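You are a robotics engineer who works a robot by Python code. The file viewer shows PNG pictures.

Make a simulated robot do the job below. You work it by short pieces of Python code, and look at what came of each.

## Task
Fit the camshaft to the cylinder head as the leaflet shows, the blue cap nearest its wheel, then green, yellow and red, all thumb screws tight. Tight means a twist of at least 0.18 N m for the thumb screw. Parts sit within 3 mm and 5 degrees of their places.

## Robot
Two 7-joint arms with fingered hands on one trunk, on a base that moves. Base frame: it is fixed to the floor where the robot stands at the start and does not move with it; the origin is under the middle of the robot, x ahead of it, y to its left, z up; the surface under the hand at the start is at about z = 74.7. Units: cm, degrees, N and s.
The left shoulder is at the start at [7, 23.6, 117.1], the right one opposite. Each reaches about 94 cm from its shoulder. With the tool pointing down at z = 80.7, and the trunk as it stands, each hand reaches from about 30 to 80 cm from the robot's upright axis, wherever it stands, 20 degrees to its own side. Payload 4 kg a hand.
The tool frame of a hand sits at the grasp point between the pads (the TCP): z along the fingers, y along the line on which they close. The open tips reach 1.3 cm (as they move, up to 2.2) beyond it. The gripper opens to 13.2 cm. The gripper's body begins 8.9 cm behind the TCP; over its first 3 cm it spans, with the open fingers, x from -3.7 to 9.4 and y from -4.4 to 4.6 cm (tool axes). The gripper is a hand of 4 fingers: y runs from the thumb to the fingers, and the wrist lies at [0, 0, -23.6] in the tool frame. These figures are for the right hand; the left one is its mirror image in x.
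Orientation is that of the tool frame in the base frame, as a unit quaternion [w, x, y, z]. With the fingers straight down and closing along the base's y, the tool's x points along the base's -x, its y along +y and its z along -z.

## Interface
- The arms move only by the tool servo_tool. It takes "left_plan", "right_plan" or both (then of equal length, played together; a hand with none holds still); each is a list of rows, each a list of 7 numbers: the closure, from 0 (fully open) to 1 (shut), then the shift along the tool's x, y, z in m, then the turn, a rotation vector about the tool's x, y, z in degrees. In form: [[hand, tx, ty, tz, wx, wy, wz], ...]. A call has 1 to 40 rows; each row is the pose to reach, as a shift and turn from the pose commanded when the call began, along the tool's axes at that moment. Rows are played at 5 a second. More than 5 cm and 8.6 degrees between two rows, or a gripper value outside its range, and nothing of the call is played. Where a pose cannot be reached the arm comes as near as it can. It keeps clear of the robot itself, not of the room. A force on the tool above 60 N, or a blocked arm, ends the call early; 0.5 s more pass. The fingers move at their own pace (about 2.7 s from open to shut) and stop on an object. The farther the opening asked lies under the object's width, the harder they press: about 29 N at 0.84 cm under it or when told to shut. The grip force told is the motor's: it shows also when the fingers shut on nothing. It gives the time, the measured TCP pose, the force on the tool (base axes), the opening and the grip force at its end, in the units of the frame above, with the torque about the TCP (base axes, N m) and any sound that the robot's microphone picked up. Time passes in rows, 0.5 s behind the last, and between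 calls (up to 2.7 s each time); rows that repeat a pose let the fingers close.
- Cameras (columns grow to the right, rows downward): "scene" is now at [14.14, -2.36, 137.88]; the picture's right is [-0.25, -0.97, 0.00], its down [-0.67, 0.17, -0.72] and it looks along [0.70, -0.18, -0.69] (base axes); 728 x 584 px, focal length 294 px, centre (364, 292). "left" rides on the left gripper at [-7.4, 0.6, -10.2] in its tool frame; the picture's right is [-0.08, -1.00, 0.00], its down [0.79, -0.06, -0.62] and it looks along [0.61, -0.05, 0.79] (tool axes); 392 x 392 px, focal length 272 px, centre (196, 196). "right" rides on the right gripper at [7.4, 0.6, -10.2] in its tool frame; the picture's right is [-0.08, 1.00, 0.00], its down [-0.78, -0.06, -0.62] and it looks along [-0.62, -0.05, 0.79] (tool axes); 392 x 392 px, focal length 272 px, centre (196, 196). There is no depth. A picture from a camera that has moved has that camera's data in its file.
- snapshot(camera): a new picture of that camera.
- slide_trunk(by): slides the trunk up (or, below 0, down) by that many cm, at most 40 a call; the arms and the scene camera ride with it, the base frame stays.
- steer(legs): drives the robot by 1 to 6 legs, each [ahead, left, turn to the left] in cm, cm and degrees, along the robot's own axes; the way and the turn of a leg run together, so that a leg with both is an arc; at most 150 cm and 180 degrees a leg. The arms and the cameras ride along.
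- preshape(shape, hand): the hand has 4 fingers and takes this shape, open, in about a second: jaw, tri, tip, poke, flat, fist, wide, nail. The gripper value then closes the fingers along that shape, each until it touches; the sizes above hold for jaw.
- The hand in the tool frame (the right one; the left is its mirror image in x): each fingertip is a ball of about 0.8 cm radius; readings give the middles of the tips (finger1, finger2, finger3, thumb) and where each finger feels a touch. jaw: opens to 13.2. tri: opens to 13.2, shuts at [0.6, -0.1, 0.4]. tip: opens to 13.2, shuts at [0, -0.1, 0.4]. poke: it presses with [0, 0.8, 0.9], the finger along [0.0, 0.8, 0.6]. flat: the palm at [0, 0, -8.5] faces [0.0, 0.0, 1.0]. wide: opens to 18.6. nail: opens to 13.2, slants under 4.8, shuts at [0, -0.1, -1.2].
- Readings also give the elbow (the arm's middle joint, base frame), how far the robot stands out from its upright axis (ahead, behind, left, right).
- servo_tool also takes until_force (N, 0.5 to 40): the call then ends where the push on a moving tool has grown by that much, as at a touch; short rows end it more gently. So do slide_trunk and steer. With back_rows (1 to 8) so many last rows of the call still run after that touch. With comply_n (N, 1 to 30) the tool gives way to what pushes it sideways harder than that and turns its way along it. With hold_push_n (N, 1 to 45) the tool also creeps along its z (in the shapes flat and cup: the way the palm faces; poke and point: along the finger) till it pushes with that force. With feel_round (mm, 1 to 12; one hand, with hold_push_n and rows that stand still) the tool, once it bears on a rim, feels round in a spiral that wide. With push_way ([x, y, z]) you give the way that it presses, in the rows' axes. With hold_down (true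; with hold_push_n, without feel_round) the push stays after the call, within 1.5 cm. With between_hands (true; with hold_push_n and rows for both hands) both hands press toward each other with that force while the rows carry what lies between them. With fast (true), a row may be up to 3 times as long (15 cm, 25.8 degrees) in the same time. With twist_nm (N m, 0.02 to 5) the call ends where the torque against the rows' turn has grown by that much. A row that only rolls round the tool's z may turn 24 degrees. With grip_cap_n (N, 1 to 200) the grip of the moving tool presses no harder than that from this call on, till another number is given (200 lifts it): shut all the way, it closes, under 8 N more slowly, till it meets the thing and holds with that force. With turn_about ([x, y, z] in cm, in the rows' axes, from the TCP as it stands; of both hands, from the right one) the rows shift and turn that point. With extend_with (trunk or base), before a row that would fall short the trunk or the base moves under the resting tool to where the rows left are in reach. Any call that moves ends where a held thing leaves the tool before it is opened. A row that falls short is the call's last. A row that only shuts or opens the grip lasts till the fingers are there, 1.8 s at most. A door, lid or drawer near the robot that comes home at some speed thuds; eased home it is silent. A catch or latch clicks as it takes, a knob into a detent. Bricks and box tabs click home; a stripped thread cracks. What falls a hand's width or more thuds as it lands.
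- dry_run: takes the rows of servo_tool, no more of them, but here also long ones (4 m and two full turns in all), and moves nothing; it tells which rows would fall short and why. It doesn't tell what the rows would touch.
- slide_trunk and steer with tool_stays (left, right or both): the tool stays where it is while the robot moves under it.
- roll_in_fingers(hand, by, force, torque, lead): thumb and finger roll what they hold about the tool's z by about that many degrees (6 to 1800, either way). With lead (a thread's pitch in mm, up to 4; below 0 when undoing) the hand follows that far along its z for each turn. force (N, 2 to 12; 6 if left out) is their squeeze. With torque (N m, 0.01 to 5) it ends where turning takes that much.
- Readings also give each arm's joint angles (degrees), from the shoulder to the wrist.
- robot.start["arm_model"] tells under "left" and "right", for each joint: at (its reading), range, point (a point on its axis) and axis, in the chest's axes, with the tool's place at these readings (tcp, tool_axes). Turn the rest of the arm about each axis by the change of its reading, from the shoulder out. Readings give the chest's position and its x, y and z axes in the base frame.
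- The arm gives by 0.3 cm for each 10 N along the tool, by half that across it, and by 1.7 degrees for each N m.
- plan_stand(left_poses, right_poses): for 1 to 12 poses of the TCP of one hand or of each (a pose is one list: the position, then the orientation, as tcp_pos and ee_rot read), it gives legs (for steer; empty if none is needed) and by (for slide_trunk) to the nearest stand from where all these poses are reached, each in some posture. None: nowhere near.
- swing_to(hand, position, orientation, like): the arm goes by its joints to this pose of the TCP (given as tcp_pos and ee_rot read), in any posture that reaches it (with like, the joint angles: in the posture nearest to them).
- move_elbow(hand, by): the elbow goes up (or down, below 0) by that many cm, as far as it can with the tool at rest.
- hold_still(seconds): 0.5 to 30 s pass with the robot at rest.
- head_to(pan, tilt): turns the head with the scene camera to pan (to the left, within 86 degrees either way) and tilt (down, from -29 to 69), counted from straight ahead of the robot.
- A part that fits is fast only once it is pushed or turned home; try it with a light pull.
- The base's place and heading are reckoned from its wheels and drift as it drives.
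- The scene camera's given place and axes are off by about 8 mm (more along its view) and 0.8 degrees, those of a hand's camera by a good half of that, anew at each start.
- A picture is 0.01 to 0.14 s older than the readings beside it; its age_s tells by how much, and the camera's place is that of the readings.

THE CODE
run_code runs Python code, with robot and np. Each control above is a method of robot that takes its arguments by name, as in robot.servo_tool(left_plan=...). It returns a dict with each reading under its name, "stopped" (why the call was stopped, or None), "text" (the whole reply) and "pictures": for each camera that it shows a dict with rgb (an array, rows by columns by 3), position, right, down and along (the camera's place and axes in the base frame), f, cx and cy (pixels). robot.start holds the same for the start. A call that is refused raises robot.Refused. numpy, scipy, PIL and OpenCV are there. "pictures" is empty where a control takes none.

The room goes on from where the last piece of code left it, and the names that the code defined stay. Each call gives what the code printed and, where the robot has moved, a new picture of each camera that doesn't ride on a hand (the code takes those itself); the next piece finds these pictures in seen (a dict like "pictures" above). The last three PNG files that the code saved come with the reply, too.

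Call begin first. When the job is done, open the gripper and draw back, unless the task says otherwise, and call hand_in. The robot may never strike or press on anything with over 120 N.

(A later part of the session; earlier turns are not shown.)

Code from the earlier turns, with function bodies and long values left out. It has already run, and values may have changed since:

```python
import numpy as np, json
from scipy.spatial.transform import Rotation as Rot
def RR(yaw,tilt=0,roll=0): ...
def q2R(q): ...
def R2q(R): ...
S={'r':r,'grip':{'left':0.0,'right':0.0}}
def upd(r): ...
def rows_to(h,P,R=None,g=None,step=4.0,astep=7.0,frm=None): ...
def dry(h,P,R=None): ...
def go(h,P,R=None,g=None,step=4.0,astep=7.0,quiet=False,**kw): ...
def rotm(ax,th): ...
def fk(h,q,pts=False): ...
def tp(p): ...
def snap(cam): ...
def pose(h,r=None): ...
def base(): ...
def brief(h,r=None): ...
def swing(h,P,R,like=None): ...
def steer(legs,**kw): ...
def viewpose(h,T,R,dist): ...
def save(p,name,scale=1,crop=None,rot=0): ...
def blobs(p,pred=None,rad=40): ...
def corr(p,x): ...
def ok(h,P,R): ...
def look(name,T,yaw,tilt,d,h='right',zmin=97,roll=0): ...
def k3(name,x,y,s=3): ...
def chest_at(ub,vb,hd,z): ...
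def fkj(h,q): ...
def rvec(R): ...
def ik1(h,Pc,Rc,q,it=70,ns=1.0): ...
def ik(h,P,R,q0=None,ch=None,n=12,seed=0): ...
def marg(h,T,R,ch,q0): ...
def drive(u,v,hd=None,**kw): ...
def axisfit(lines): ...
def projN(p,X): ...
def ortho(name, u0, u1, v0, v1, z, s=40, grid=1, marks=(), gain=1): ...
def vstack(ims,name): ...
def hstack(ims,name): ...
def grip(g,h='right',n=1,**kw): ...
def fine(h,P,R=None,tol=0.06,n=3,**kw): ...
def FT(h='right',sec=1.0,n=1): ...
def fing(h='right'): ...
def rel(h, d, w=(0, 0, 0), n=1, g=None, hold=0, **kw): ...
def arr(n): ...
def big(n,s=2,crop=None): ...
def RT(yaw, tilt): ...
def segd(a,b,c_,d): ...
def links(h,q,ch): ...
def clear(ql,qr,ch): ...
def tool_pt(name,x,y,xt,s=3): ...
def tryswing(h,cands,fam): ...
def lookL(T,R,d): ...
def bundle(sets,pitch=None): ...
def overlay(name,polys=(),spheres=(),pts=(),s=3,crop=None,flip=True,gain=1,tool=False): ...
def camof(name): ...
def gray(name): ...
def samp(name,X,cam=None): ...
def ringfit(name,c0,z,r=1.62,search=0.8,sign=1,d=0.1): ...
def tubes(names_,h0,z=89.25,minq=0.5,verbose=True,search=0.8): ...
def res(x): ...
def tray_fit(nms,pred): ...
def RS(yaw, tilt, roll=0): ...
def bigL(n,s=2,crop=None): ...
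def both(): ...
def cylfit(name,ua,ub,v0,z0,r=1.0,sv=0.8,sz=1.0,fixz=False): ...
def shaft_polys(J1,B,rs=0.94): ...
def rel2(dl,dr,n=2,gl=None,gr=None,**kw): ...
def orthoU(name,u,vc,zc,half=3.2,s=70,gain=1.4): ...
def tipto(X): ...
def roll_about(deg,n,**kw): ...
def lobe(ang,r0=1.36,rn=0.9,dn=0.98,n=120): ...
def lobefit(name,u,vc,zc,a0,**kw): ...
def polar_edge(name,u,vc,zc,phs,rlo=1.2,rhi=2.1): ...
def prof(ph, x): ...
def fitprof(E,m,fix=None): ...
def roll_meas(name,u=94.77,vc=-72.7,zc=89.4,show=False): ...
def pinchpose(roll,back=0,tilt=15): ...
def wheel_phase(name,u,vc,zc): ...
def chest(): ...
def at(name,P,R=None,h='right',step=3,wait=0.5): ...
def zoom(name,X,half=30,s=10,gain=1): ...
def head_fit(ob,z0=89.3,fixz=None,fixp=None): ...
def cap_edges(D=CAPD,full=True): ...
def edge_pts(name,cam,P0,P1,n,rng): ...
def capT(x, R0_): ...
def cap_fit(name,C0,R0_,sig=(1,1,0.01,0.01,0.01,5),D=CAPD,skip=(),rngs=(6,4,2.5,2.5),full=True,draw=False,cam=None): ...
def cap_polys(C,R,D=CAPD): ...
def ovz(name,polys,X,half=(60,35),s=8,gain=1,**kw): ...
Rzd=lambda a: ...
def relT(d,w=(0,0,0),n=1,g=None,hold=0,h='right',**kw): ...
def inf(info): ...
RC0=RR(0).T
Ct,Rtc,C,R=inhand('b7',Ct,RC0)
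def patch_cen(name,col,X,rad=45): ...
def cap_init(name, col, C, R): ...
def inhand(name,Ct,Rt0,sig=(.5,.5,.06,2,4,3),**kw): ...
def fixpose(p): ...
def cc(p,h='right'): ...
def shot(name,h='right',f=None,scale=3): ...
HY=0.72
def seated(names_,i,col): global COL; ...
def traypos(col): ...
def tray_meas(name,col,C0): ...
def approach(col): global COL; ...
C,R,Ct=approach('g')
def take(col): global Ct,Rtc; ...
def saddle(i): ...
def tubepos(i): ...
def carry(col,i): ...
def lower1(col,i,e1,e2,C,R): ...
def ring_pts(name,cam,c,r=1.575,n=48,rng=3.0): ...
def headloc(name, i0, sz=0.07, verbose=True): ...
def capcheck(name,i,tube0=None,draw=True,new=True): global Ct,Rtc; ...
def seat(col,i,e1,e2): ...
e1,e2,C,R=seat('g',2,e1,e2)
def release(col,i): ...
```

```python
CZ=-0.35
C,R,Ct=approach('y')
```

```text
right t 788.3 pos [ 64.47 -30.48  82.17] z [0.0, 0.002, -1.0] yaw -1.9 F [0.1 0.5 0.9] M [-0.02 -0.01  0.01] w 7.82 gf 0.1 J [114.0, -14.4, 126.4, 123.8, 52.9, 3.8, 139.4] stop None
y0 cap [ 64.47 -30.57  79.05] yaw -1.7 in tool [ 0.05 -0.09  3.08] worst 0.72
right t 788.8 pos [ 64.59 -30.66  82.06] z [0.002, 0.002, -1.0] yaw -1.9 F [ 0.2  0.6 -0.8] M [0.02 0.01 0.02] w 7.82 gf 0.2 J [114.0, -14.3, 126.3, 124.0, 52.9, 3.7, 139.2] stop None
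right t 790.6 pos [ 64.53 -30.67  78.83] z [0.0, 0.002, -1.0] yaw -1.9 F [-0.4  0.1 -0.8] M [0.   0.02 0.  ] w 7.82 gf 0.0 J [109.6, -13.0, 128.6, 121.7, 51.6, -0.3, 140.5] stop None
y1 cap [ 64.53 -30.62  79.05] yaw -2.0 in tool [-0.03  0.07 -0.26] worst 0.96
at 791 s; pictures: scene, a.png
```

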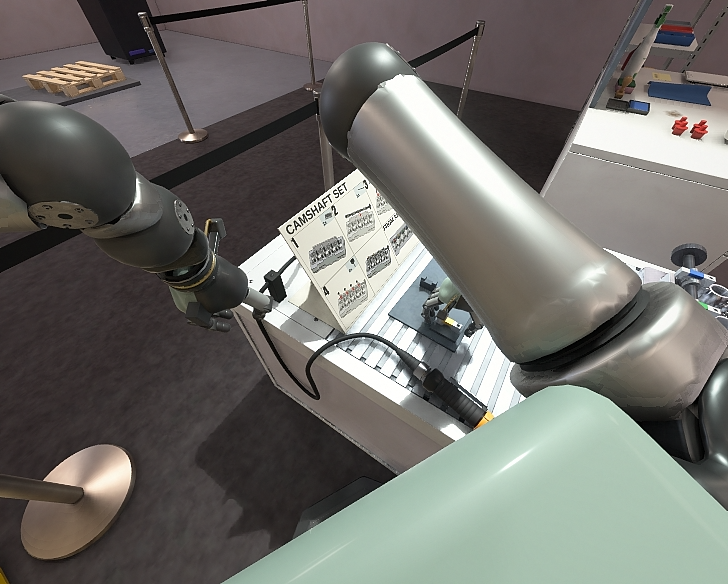

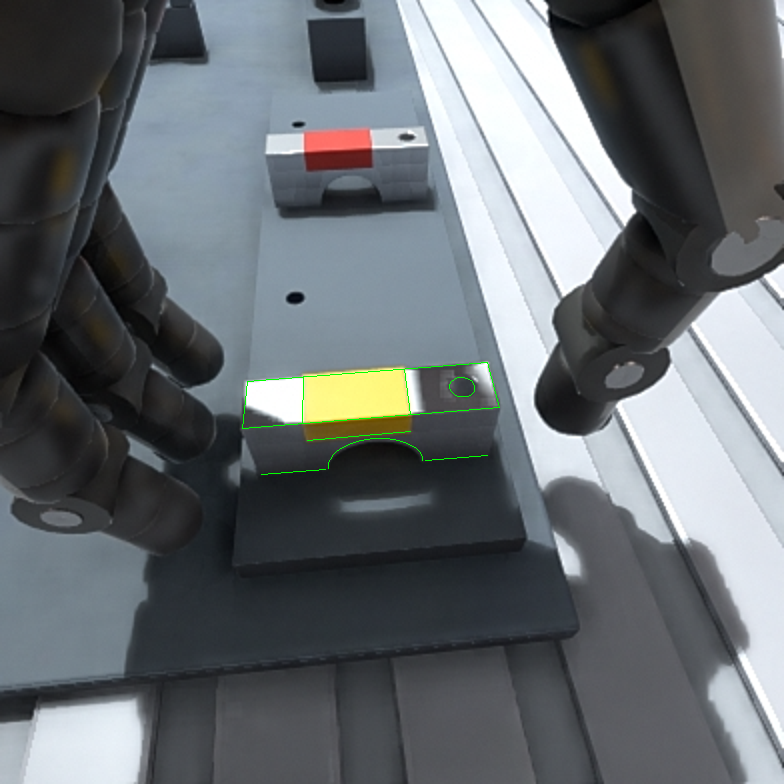

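```python
take('y'); CZ=Ct[2]; e1,e2,C,R=carry('y',1)
assert np.abs(e1[:2]).max()<0.6
e1,e2,C,R=lower1('y',1,e1,e2,C,R)
```

```text
right t 792.9 pos [ 64.54 -30.64  78.85] z [0.002, -0.0, -1.0] yaw -1.9 F [-0.8 -0.1  0.2] M [ 0.01 -0.   -0.01] w 5.04 gf 7.8 J [109.7, -13.0, 128.6, 121.7, 51.6, -0.3, 140.5] stop None
{'right_gripper_width': 5.04, 'right_grasp_force': 7.8, 'right_fingertips': [[2.35, 2.98, 0.53], [0.01, 3.86, 0.57], [-2.28, 2.96, 0.52], [0.0, -3.61, 0.43]], 'right_touch': [None, [-0.02, 3.24, 0.6], None, [0.02, -2.84, 0.35]]}
(array([0.14, 0.03, 0.3 ]), array([ 0.  ,  0.  , -0.04]))
right t 795.8 pos [ 64.41 -30.93  80.63] z [0.005, -0.005, -1.0] yaw -1.9 F [-0.3  0.2 -0.4] M [-0.02 -0.04  0.04] w 5.03 gf 7.9 J [112.0, -14.4, 127.2, 123.4, 52.3, 1.9, 140.0] stop None
y2 cap in tool [ 0.03  0.15 -0.36] turn [-0.6  1.3  0.3] worst edge 0.73 9
right t 799.5 pos [ 64.55 -30.93  88.77] z [0.005, -0.005, -1.0] yaw -1.9 F [-0.8  0.7  0. ] M [ 0.01 -0.03  0.  ] w 4.93 gf 6.1 J [122.1, -17.7, 121.4, 127.4, 55.3, 12.4, 137.5] stop None
right t 807.0 pos [ 77.39 -72.74  94.22] z [0.002, -0.0, -1.0] yaw 0.6 F [ 0.5 -0.1  0.6] M [-0.04  0.02 -0.01] w 5.05 gf 6.9 J [136.5, 41.2, 80.6, 99.7, 59.6, 28.3, 88.3] stop None
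y3 cap in tool [ 0.01  0.17 -0.39] turn [-0.1  1.6  0.4] worst edge 0.88 9
y3 head offset [-0.06  0.04 -0.02 -0.03] [0, 41, 48, 48] rms 0.19
   to go: dowel [-0.05  0.27] hole [-0.09  0.27] gap 3.09 cap rot [-0.1  1.5  1. ]
right t 808.7 pos [ 77.3  -72.39  94.17] z [0.012, -0.003, -1.0] yaw 0.6 F [ 0.2 -1.  -0.6] M [0.03 0.03 0.02] w 4.9 gf 3.5 J [136.0, 40.4, 81.0, 101.2, 59.3, 27.2, 87.9] stop None
right t 810.4 pos [ 77.19 -72.4   92.34] z [0.012, -0.003, -1.0] yaw 0.6 F [-0.9 -0.1 -0.5] M [-0.01 -0.01  0.  ] w 4.97 gf 7.0 J [134.8, 41.8, 83.2, 101.2, 57.8, 25.3, 87.4] stop None
y4 cap in tool [ 0.02  0.11 -0.36] turn [0.5 2.4 0.7] worst edge 0.35 9
y4 head offset [-0.17  0.08 -0.02 -0.1 ] [0, 33, 48, 48] rms 0.17
   to go: dowel [ 0.04 -0.1 ] hole [-0.02 -0.1 ] gap 1.12 cap rot [0.3 1.7 1.4]
at 810 s; pictures: scene, chk.png
```

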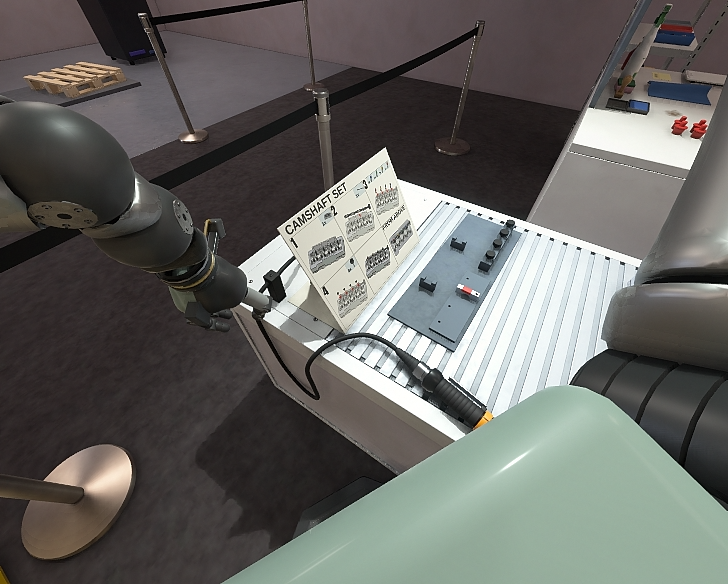

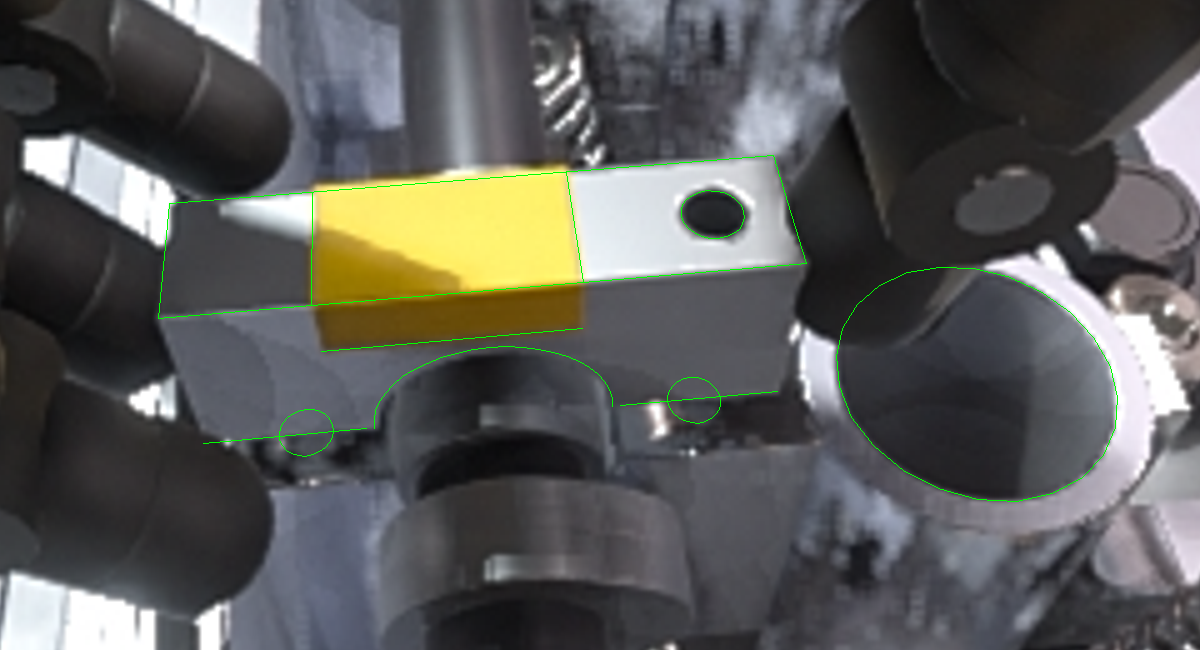

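```python
e1,e2,C,R=seat('y',1,e1+[0.03,0,0],e2+[0.03,0,0])
```

```text
right t 811.3 pos [ 77.2  -72.4   92.34] z [0.012, -0.003, -1.0] yaw 0.6 F [-0.  -0.4 -0.7] M [-0.02  0.03  0.04] w 5.0 gf 6.3 J [134.8, 41.8, 83.2, 101.2, 57.8, 25.3, 87.4] stop None
right t 812.8 pos [ 77.4  -72.48  92.07] z [0.012, -0.003, -1.0] yaw 0.6 F [-0.  -1.2 -0.2] M [-0.   -0.01 -0.05] w 5.03 gf 5.2 J [134.5, 42.2, 83.7, 101.1, 57.5, 24.9, 87.3] stop stopped in row 5 (right hand): the force on the tool changed by as much as was asked; the commanded pose now lies on the row's line, as far along as the tool got
(array([ 0.22, -0.3 , -0.2 ]), array([-0.02, -0.01,  0.  ]))
right t 814.9 pos [ 77.41 -72.46  92.09] z [0.012, -0.003, -1.0] yaw 0.6 F [ 0.7 -1.9  0.6] M [-0.05  0.03  0.01] w 4.96 gf 5.9 J [134.5, 42.0, 83.7, 101.2, 57.5, 24.9, 87.3] stop None
(array([ 0.1 , -1.31,  0.25]), array([-0.06, -0.04,  0.01]))
y6 cap in tool [ 0.    0.09 -0.36] turn [0.2 2.6 0.5] worst edge 0.51 9
y6 head offset [-0.1   0.04  0.09 -0.13] [0, 30, 48, 48] rms 0.19
   to go: dowel [ 0.02 -0.07] hole [-0.02 -0.07] gap 0.76 cap rot [0.1 1.9 1.1]
at 816 s; pictures: scene, chk.png
```

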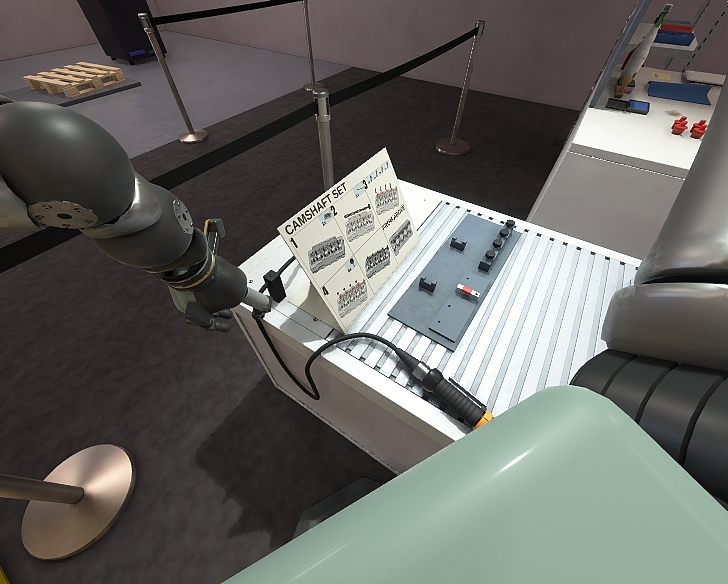

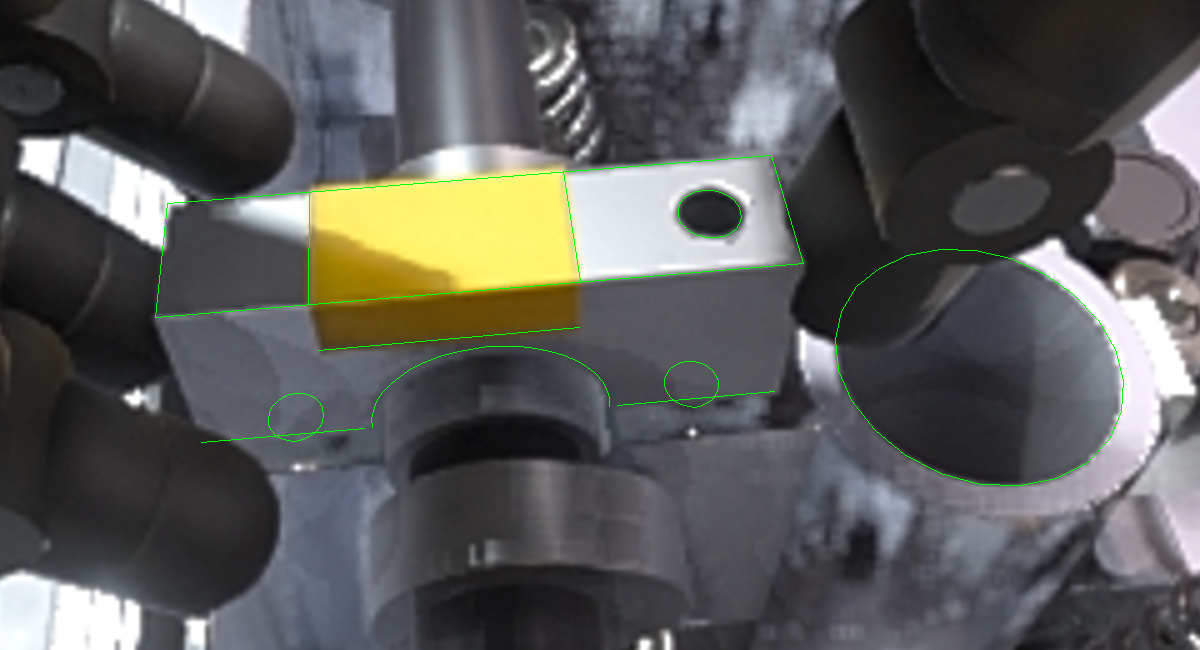

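```python
rel('right',[-0.03,-0.11,0],n=1,hold=1); print(FT())
r=rel('right',[0,0,-0.85],n=7,hold=1,until_force=3); print(FT())
e1,e2,C,R=capcheck('y6',1)
```

```text
right t 816.8 pos [ 77.23 -72.55  91.98] z [0.012, -0.001, -1.0] yaw 0.6 F [ 0.3 -0.2 -1. ] M [-0.01  0.01  0.  ] w 4.94 gf 4.4 J [134.6, 42.3, 83.6, 101.0, 57.6, 24.9, 87.2] stop None
(array([ 0.03,  0.02, -0.46]), array([-0.04,  0.02,  0.05]))
right t 819.8 pos [ 77.17 -72.56  91.38] z [0.012, -0.001, -1.0] yaw 0.6 F [-0.9 -0.4  1.3] M [ 0.04 -0.    0.01] w 4.91 gf 6.4 J [134.3, 42.9, 84.2, 100.9, 57.2, 24.4, 87.0] stop stopped in row 8 (right hand): the force on the tool changed by as much as was asked; the commanded pose now lies on the row's line, as far along as the tool got
(array([-0.88,  0.06,  1.51]), array([0.05, 0.01, 0.01]))
y6 cap in tool [ 0.03  0.13 -0.39] turn [0.6 2.  0.4] worst edge 1.5 9
y6 head offset [-0.18  0.08  0.04 -0.12] [0, 26, 48, 45] rms 0.15
   to go: dowel [0.06 0.03] hole [0.02 0.03] gap 0.18 cap rot [0.5 1.3 1.1]
at 821 s; pictures: scene, chk.png
```

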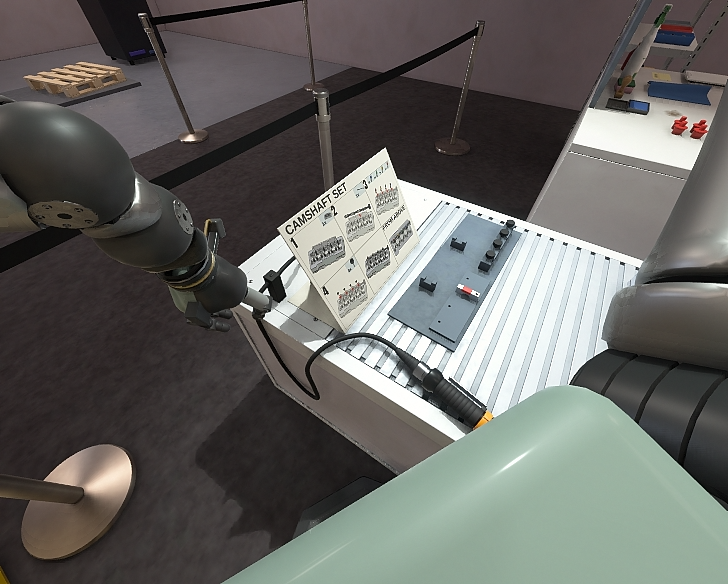

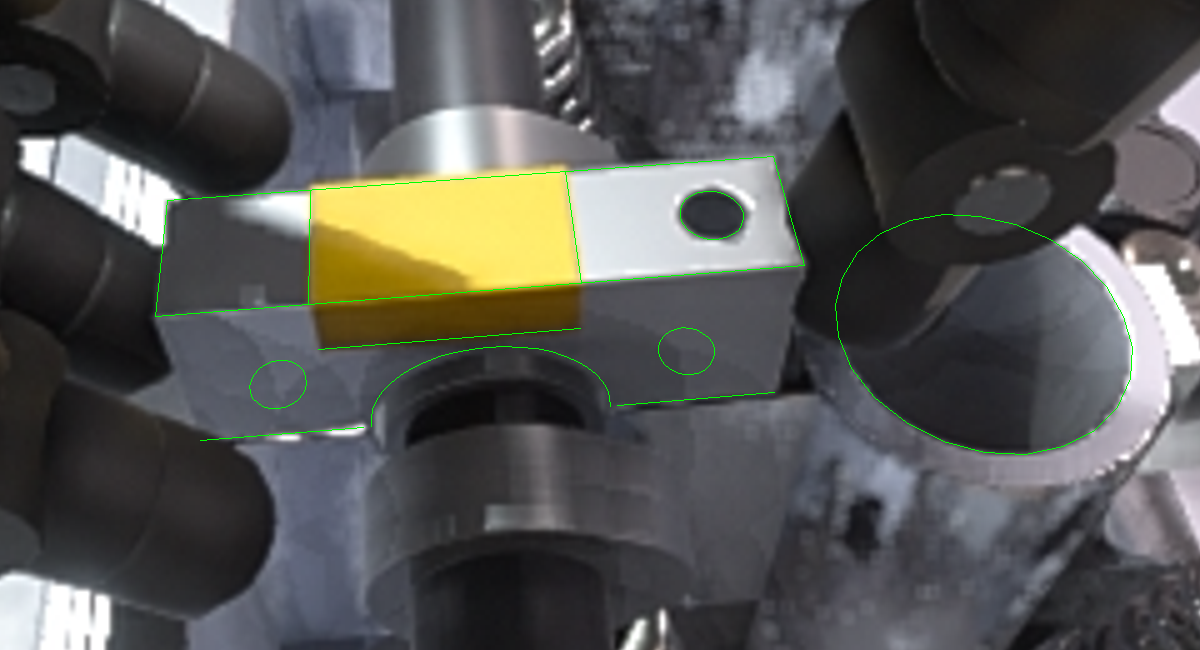

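```python
release('y',1)
import shutil; shutil.copy('a.png','y.png')
C,R,Ct=approach('r')
```

```text
(array([-0.09,  0.13,  0.2 ]), array([ 0.01, -0.02,  0.  ]))
right t 825.5 pos [ 77.24 -72.61  95.44] z [0.012, -0.001, -1.0] yaw 0.6 F [-0.2 -0.   0.5] M [ 0.01 -0.    0.03] w 7.49 gf 0.1 J [136.9, 39.7, 79.4, 100.8, 60.2, 28.4, 88.2] stop None
y8 [ 68.71 -72.87  94.83] [134.1, 37.5, 73.9, 116.5, 61.9, 23.6, 75.7]
y7 head offset [-0.08 -0.04  0.04 -0.  ] [0, 48, 48, 48] rms 0.18
   cap-saddle [ 0.04 -0.05  2.2 ] yaw -0.0
y8 head offset [-0.13  0.04  0.04 -0.03] [42, 48, 48, 47] rms 0.22
   cap-saddle [ 0.01 -0.06  2.2 ] yaw -0.1
right t 834.4 pos [ 76.55 -30.82  81.65] z [-0.006, 0.003, -1.0] yaw -1.7 F [-0.1  0.5 -0.2] M [-0.   -0.01 -0.01] w 7.88 gf 0.1 J [110.8, 1.7, 123.5, 101.4, 53.1, 14.0, 140.8] stop None
r0 cap [ 76.42 -30.87  79.05] yaw -2.2 in tool [ 0.12 -0.08  2.54] worst 0.53
right t 834.9 pos [ 76.51 -30.97  81.64] z [-0.004, 0.001, -1.0] yaw -1.7 F [ 0.5 -0.1 -0.2] M [ 0.02  0.03 -0.01] w 7.88 gf 0.0 J [110.9, 1.6, 123.4, 102.0, 53.2, 13.8, 140.5] stop None
right t 836.5 pos [ 76.55 -30.92  78.94] z [-0.006, 0.001, -1.0] yaw -1.7 F [-0.5  0.5  0.3] M [-0.02 -0.03  0.  ] w 7.88 gf 0.1 J [107.7, 2.8, 125.5, 99.8, 51.8, 11.6, 141.3] stop None
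r1 cap [ 76.52 -30.96  79.05] yaw -1.9 in tool [ 0.03 -0.02 -0.15] worst 0.44
at 836 s; pictures: scene, y.png, a.png
```

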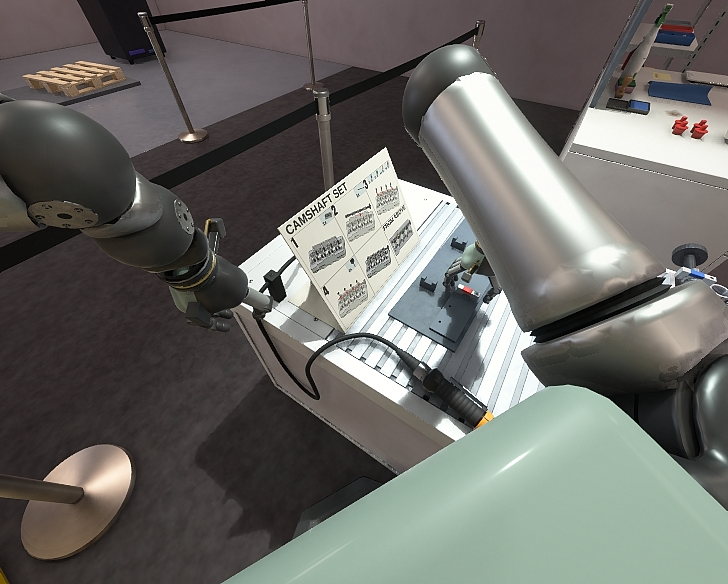

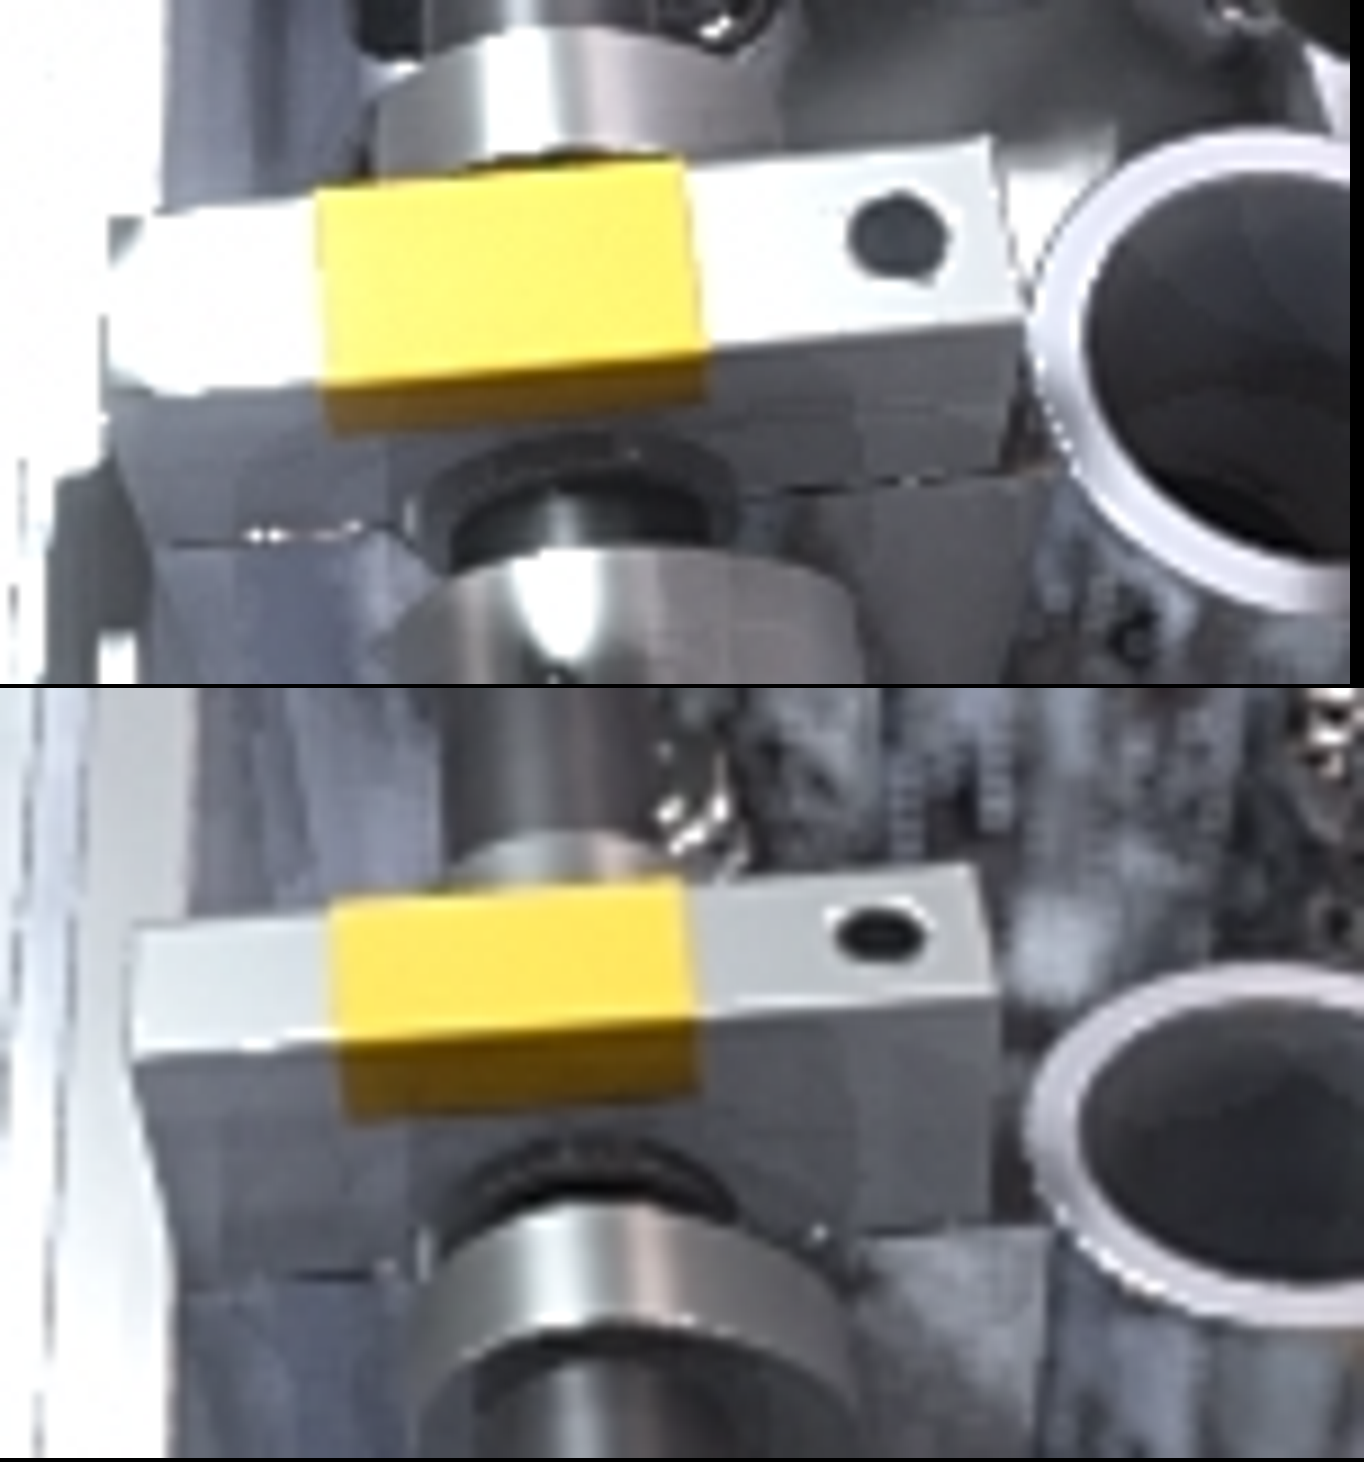

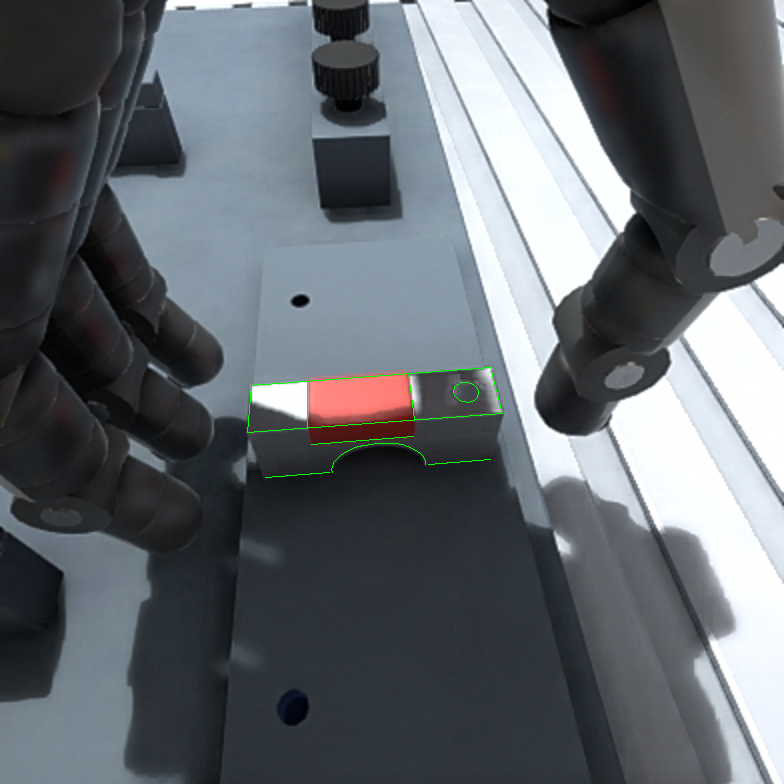

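```python
relT([0.05,-0.16,0.15],n=1,hold=1)
take('r'); CZ=Ct[2]; e1,e2,C,R=carry('r',0)
assert np.abs(e1[:2]).max()<0.6
rv=Rot.from_matrix(R).as_rotvec(degrees=True)
wy=-np.clip(rv[1]-0.7,-3,3); wz=np.clip(HY-rv[2],-2,2)*0.7
e=0.5*(e1+e2)[:2]+[np.radians(wy)*1.8,-0.03]
rel('right',[e[0],e[1],0],w=(0,wy,wz),n=1,hold=1)
r=rel('right',[0,0,-(S['gap']-1.5)],n=5,hold=1,until_force=2.5)
e1,e2,C,R=capcheck('r4',0)
```

```text
right t 837.0 pos [ 76.51 -31.02  78.63] z [-0.004, 0.001, -1.0] yaw -1.7 F [-0.  -0.6 -0.4] M [0.   0.   0.01] w 7.88 gf 0.1 J [107.5, 2.9, 125.5, 100.0, 51.8, 11.3, 141.1] stop None
right t 839.3 pos [ 76.44 -30.93  78.74] z [-0.004, 0.003, -1.0] yaw -1.7 F [ 0.2  0.9 -0.5] M [-0.02 -0.01 -0.02] w 5.13 gf 9.8 J [107.5, 2.9, 125.5, 100.0, 51.8, 11.3, 141.2] stop None
{'right_gripper_width': 5.13, 'right_grasp_force': 9.8, 'right_fingertips': [[2.24, 3.0, 0.44], [0.02, 3.69, 0.55], [-2.26, 2.99, 0.56], [-0.02, -3.61, 0.31]], 'right_touch': [None, [0.01, 3.2, 0.55], None, [0.01, -2.68, 0.44]]}
(array([-0.14, -0.36, -0.13]), array([-0.  , -0.02,  0.  ]))
right t 842.2 pos [ 76.54 -31.04  80.74] z [-0.004, 0.003, -1.0] yaw -1.7 F [ 0.6 -0.1 -0.8] M [ 0.02 -0.01  0.02] w 4.96 gf 4.2 J [109.8, 2.0, 124.0, 101.3, 52.8, 13.0, 140.7] stop None
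r2 cap in tool [ 0.05  0.17 -0.39] turn [-0.2  1.6  0.1] worst edge 0.5 9
right t 845.9 pos [ 76.43 -31.01  88.75] z [-0.004, 0.003, -1.0] yaw -1.7 F [-0.4  0.4 -0.2] M [-0.01  0.   -0.04] w 5.02 gf 5.9 J [118.4, -1.2, 118.2, 104.7, 56.9, 20.8, 139.8] stop None
right t 852.0 pos [ 67.11 -72.63  94.2 ] z [-0.0, -0.004, -1.0] yaw 0.6 F [0.4 0.2 0. ] M [0.01 0.03 0.01] w 4.99 gf 5.6 J [133.3, 37.0, 73.9, 120.2, 61.3, 21.8, 72.2] stop None
r3 cap in tool [ 0.02  0.16 -0.39] turn [0.3 1.4 0.3] worst edge 0.56 9
r3 head offset [-0.13 -0.09 -0.05 -0.03] [45, 48, 48, 0] rms 0.19
   to go: dowel [-0.   -0.17] hole [-0.03 -0.17] gap 3.15 cap rot [0.  1.3 0.9]
right t 852.5 pos [ 66.93 -72.68  94.35] z [0.006, 0.001, -1.0] yaw 0.5 F [ 0.7 -0.7 -1.1] M [-0.02  0.03  0.  ] w 4.99 gf 5.9 J [133.6, 37.4, 73.4, 120.3, 61.5, 21.5, 71.7] stop None
right t 854.0 pos [ 66.93 -72.63  92.57] z [0.006, 0.001, -1.0] yaw 0.5 F [ 0.3  0.1 -1.3] M [-0.01  0.    0.02] w 4.99 gf 5.7 J [132.9, 38.9, 75.9, 120.3, 60.2, 19.2, 71.5] stop None
r4 cap in tool [ 0.03  0.16 -0.39] turn [0.  1.6 0.2] worst edge 0.44 9
r4 head offset [-0.22 -0.04  0.02 -0.1 ] [30, 48, 48, 0] rms 0.24
   to go: dowel [ 0.09 -0.06] hole [ 0.08 -0.06] gap 1.37 cap rot [0.1 1.2 0.8]
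at 854 s; pictures: scene, chk.png
```

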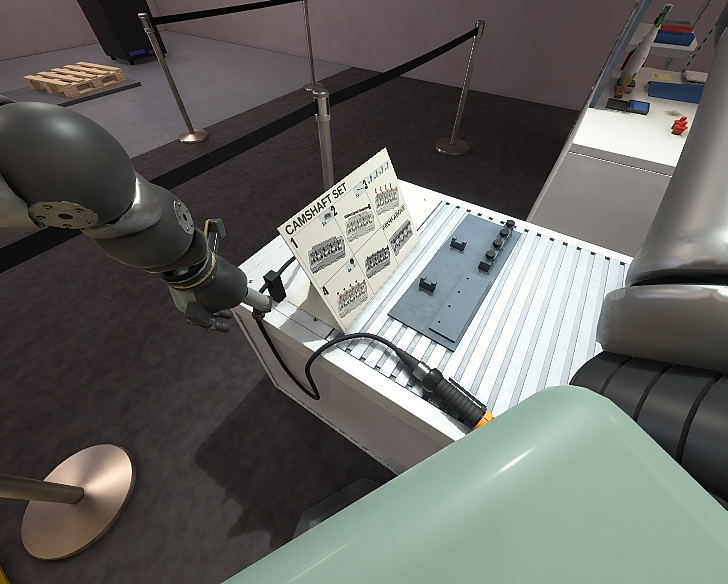

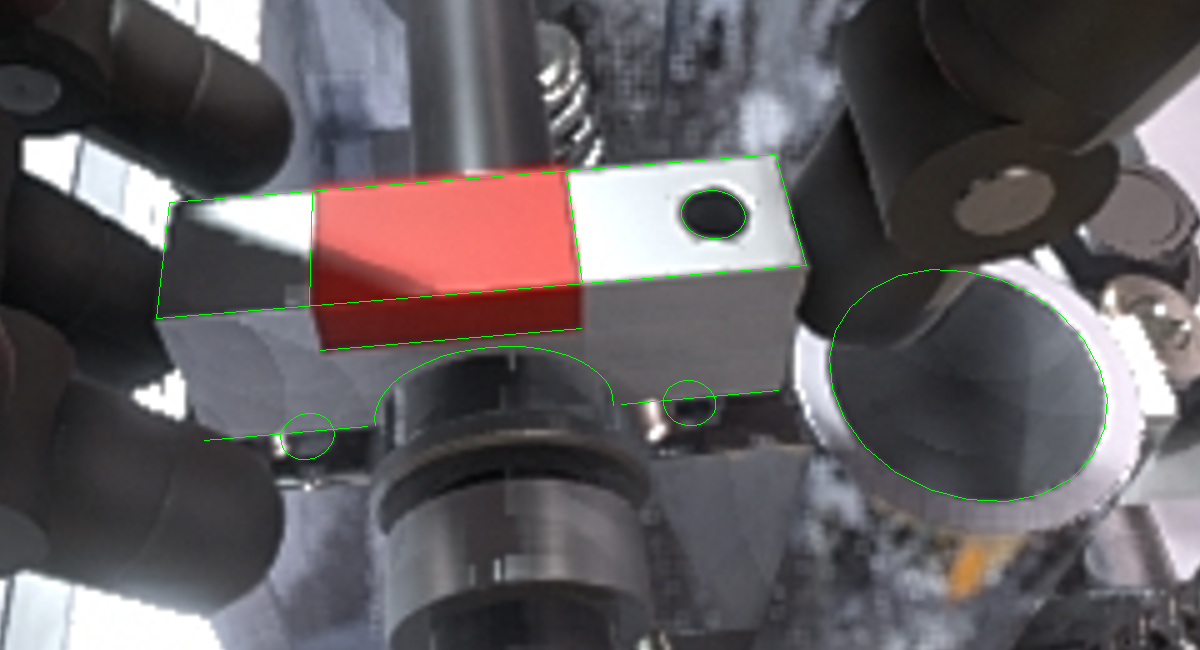

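```python
rel('right',[0.0,-0.08,0],n=1,hold=1)
r=rel('right',[0,0,-1.5],n=11,hold=1,until_force=2.5); print(FT())
e1,e2,C,R=capcheck('r6',0)
```

```text
right t 854.5 pos [ 66.96 -72.66  92.64] z [0.006, 0.001, -1.0] yaw 0.5 F [ 0.2 -0.5  0.5] M [ 0.02 -0.    0.03] w 4.99 gf 6.3 J [132.9, 38.9, 75.9, 120.2, 60.2, 19.3, 71.5] stop None
right t 857.4 pos [ 66.96 -72.84  91.4 ] z [0.006, 0.001, -1.0] yaw 0.8 F [-0.8  0.5  0.1] M [0.03 0.03 0.02] w 4.99 gf 5.4 J [132.5, 40.2, 77.6, 119.9, 59.3, 17.8, 71.4] stop stopped in row 12 (right hand): the force on the tool changed by as much as was asked; the commanded pose now lies on the row's line, as far along as the tool got
(array([-0.69,  0.51,  0.87]), array([0.05, 0.02, 0.05]))
r6 cap in tool [ 0.04  0.16 -0.41] turn [0.4 2.2 0.2] worst edge 1.06 9
r6 head offset [-0.17 -0.11  0.11 -0.1 ] [27, 48, 48, 0] rms 0.16
   to go: dowel [0.09 0.04] hole [0.06 0.05] gap 0.18 cap rot [0.4 1.9 0.9]
at 858 s; pictures: scene, chk.png
```

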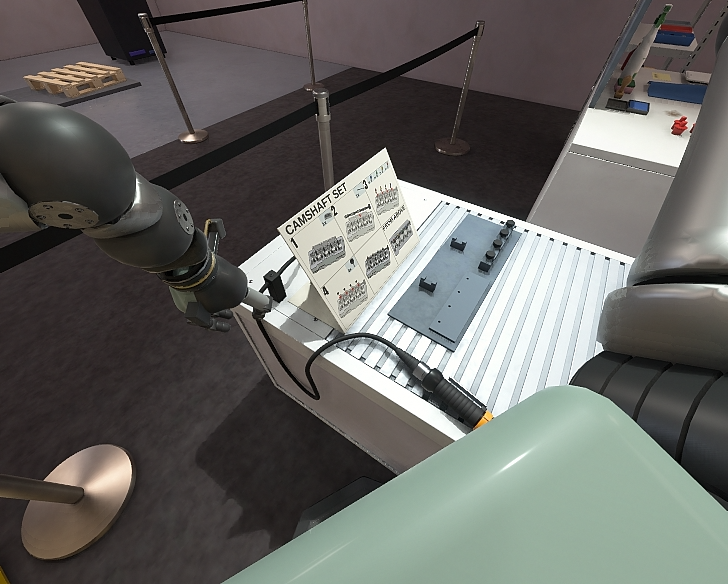

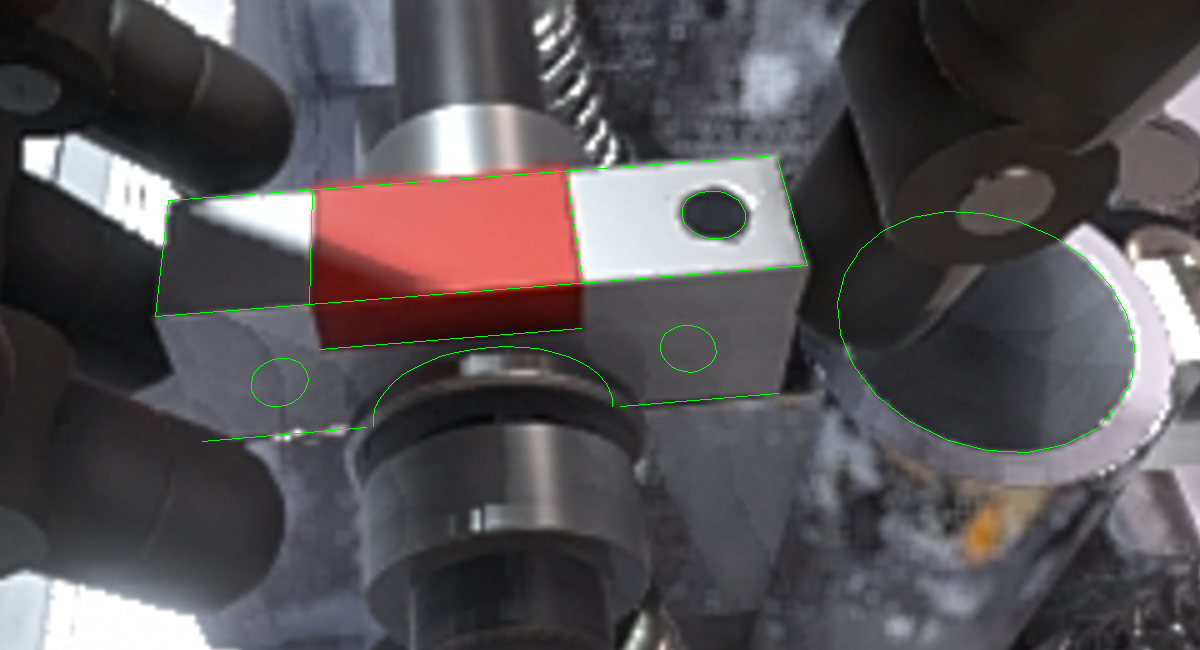

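```python
release('r',0)
at('all1',[70,-73.5,101]); big('all1',3).save('b.png')
```

```text
(array([-0.01,  0.08,  0.25]), array([ 0.03, -0.01,  0.03]))
right t 863.1 pos [ 67.11 -72.71  95.27] z [0.008, -0.003, -1.0] yaw 0.6 F [0.4 0.6 0. ] M [ 0.01 -0.    0.02] w 7.44 gf 0.1 J [134.0, 36.5, 72.1, 120.0, 62.4, 22.8, 72.1] stop None
r8 [ 63.09 -73.15  94.99] [133.8, 37.7, 68.5, 125.6, 63.3, 21.7, 65.6]
r7 head offset [-0.02 -0.07  0.04  0.01] [48, 48, 48, 0] rms 0.15
   cap-saddle [ 0.02 -0.06  2.2 ] yaw 0.2
r8 head offset [-0.18 -0.06  0.05 -0.02] [35, 48, 48, 0] rms 0.16
   cap-saddle [ 0.02 -0.06  2.2 ] yaw -0.1
all1 [ 69.93 -73.61 101.01] [138.0, 33.8, 66.6, 111.9, 66.2, 32.0, 79.5]
at 866 s; pictures: scene, a.png, b.png
```

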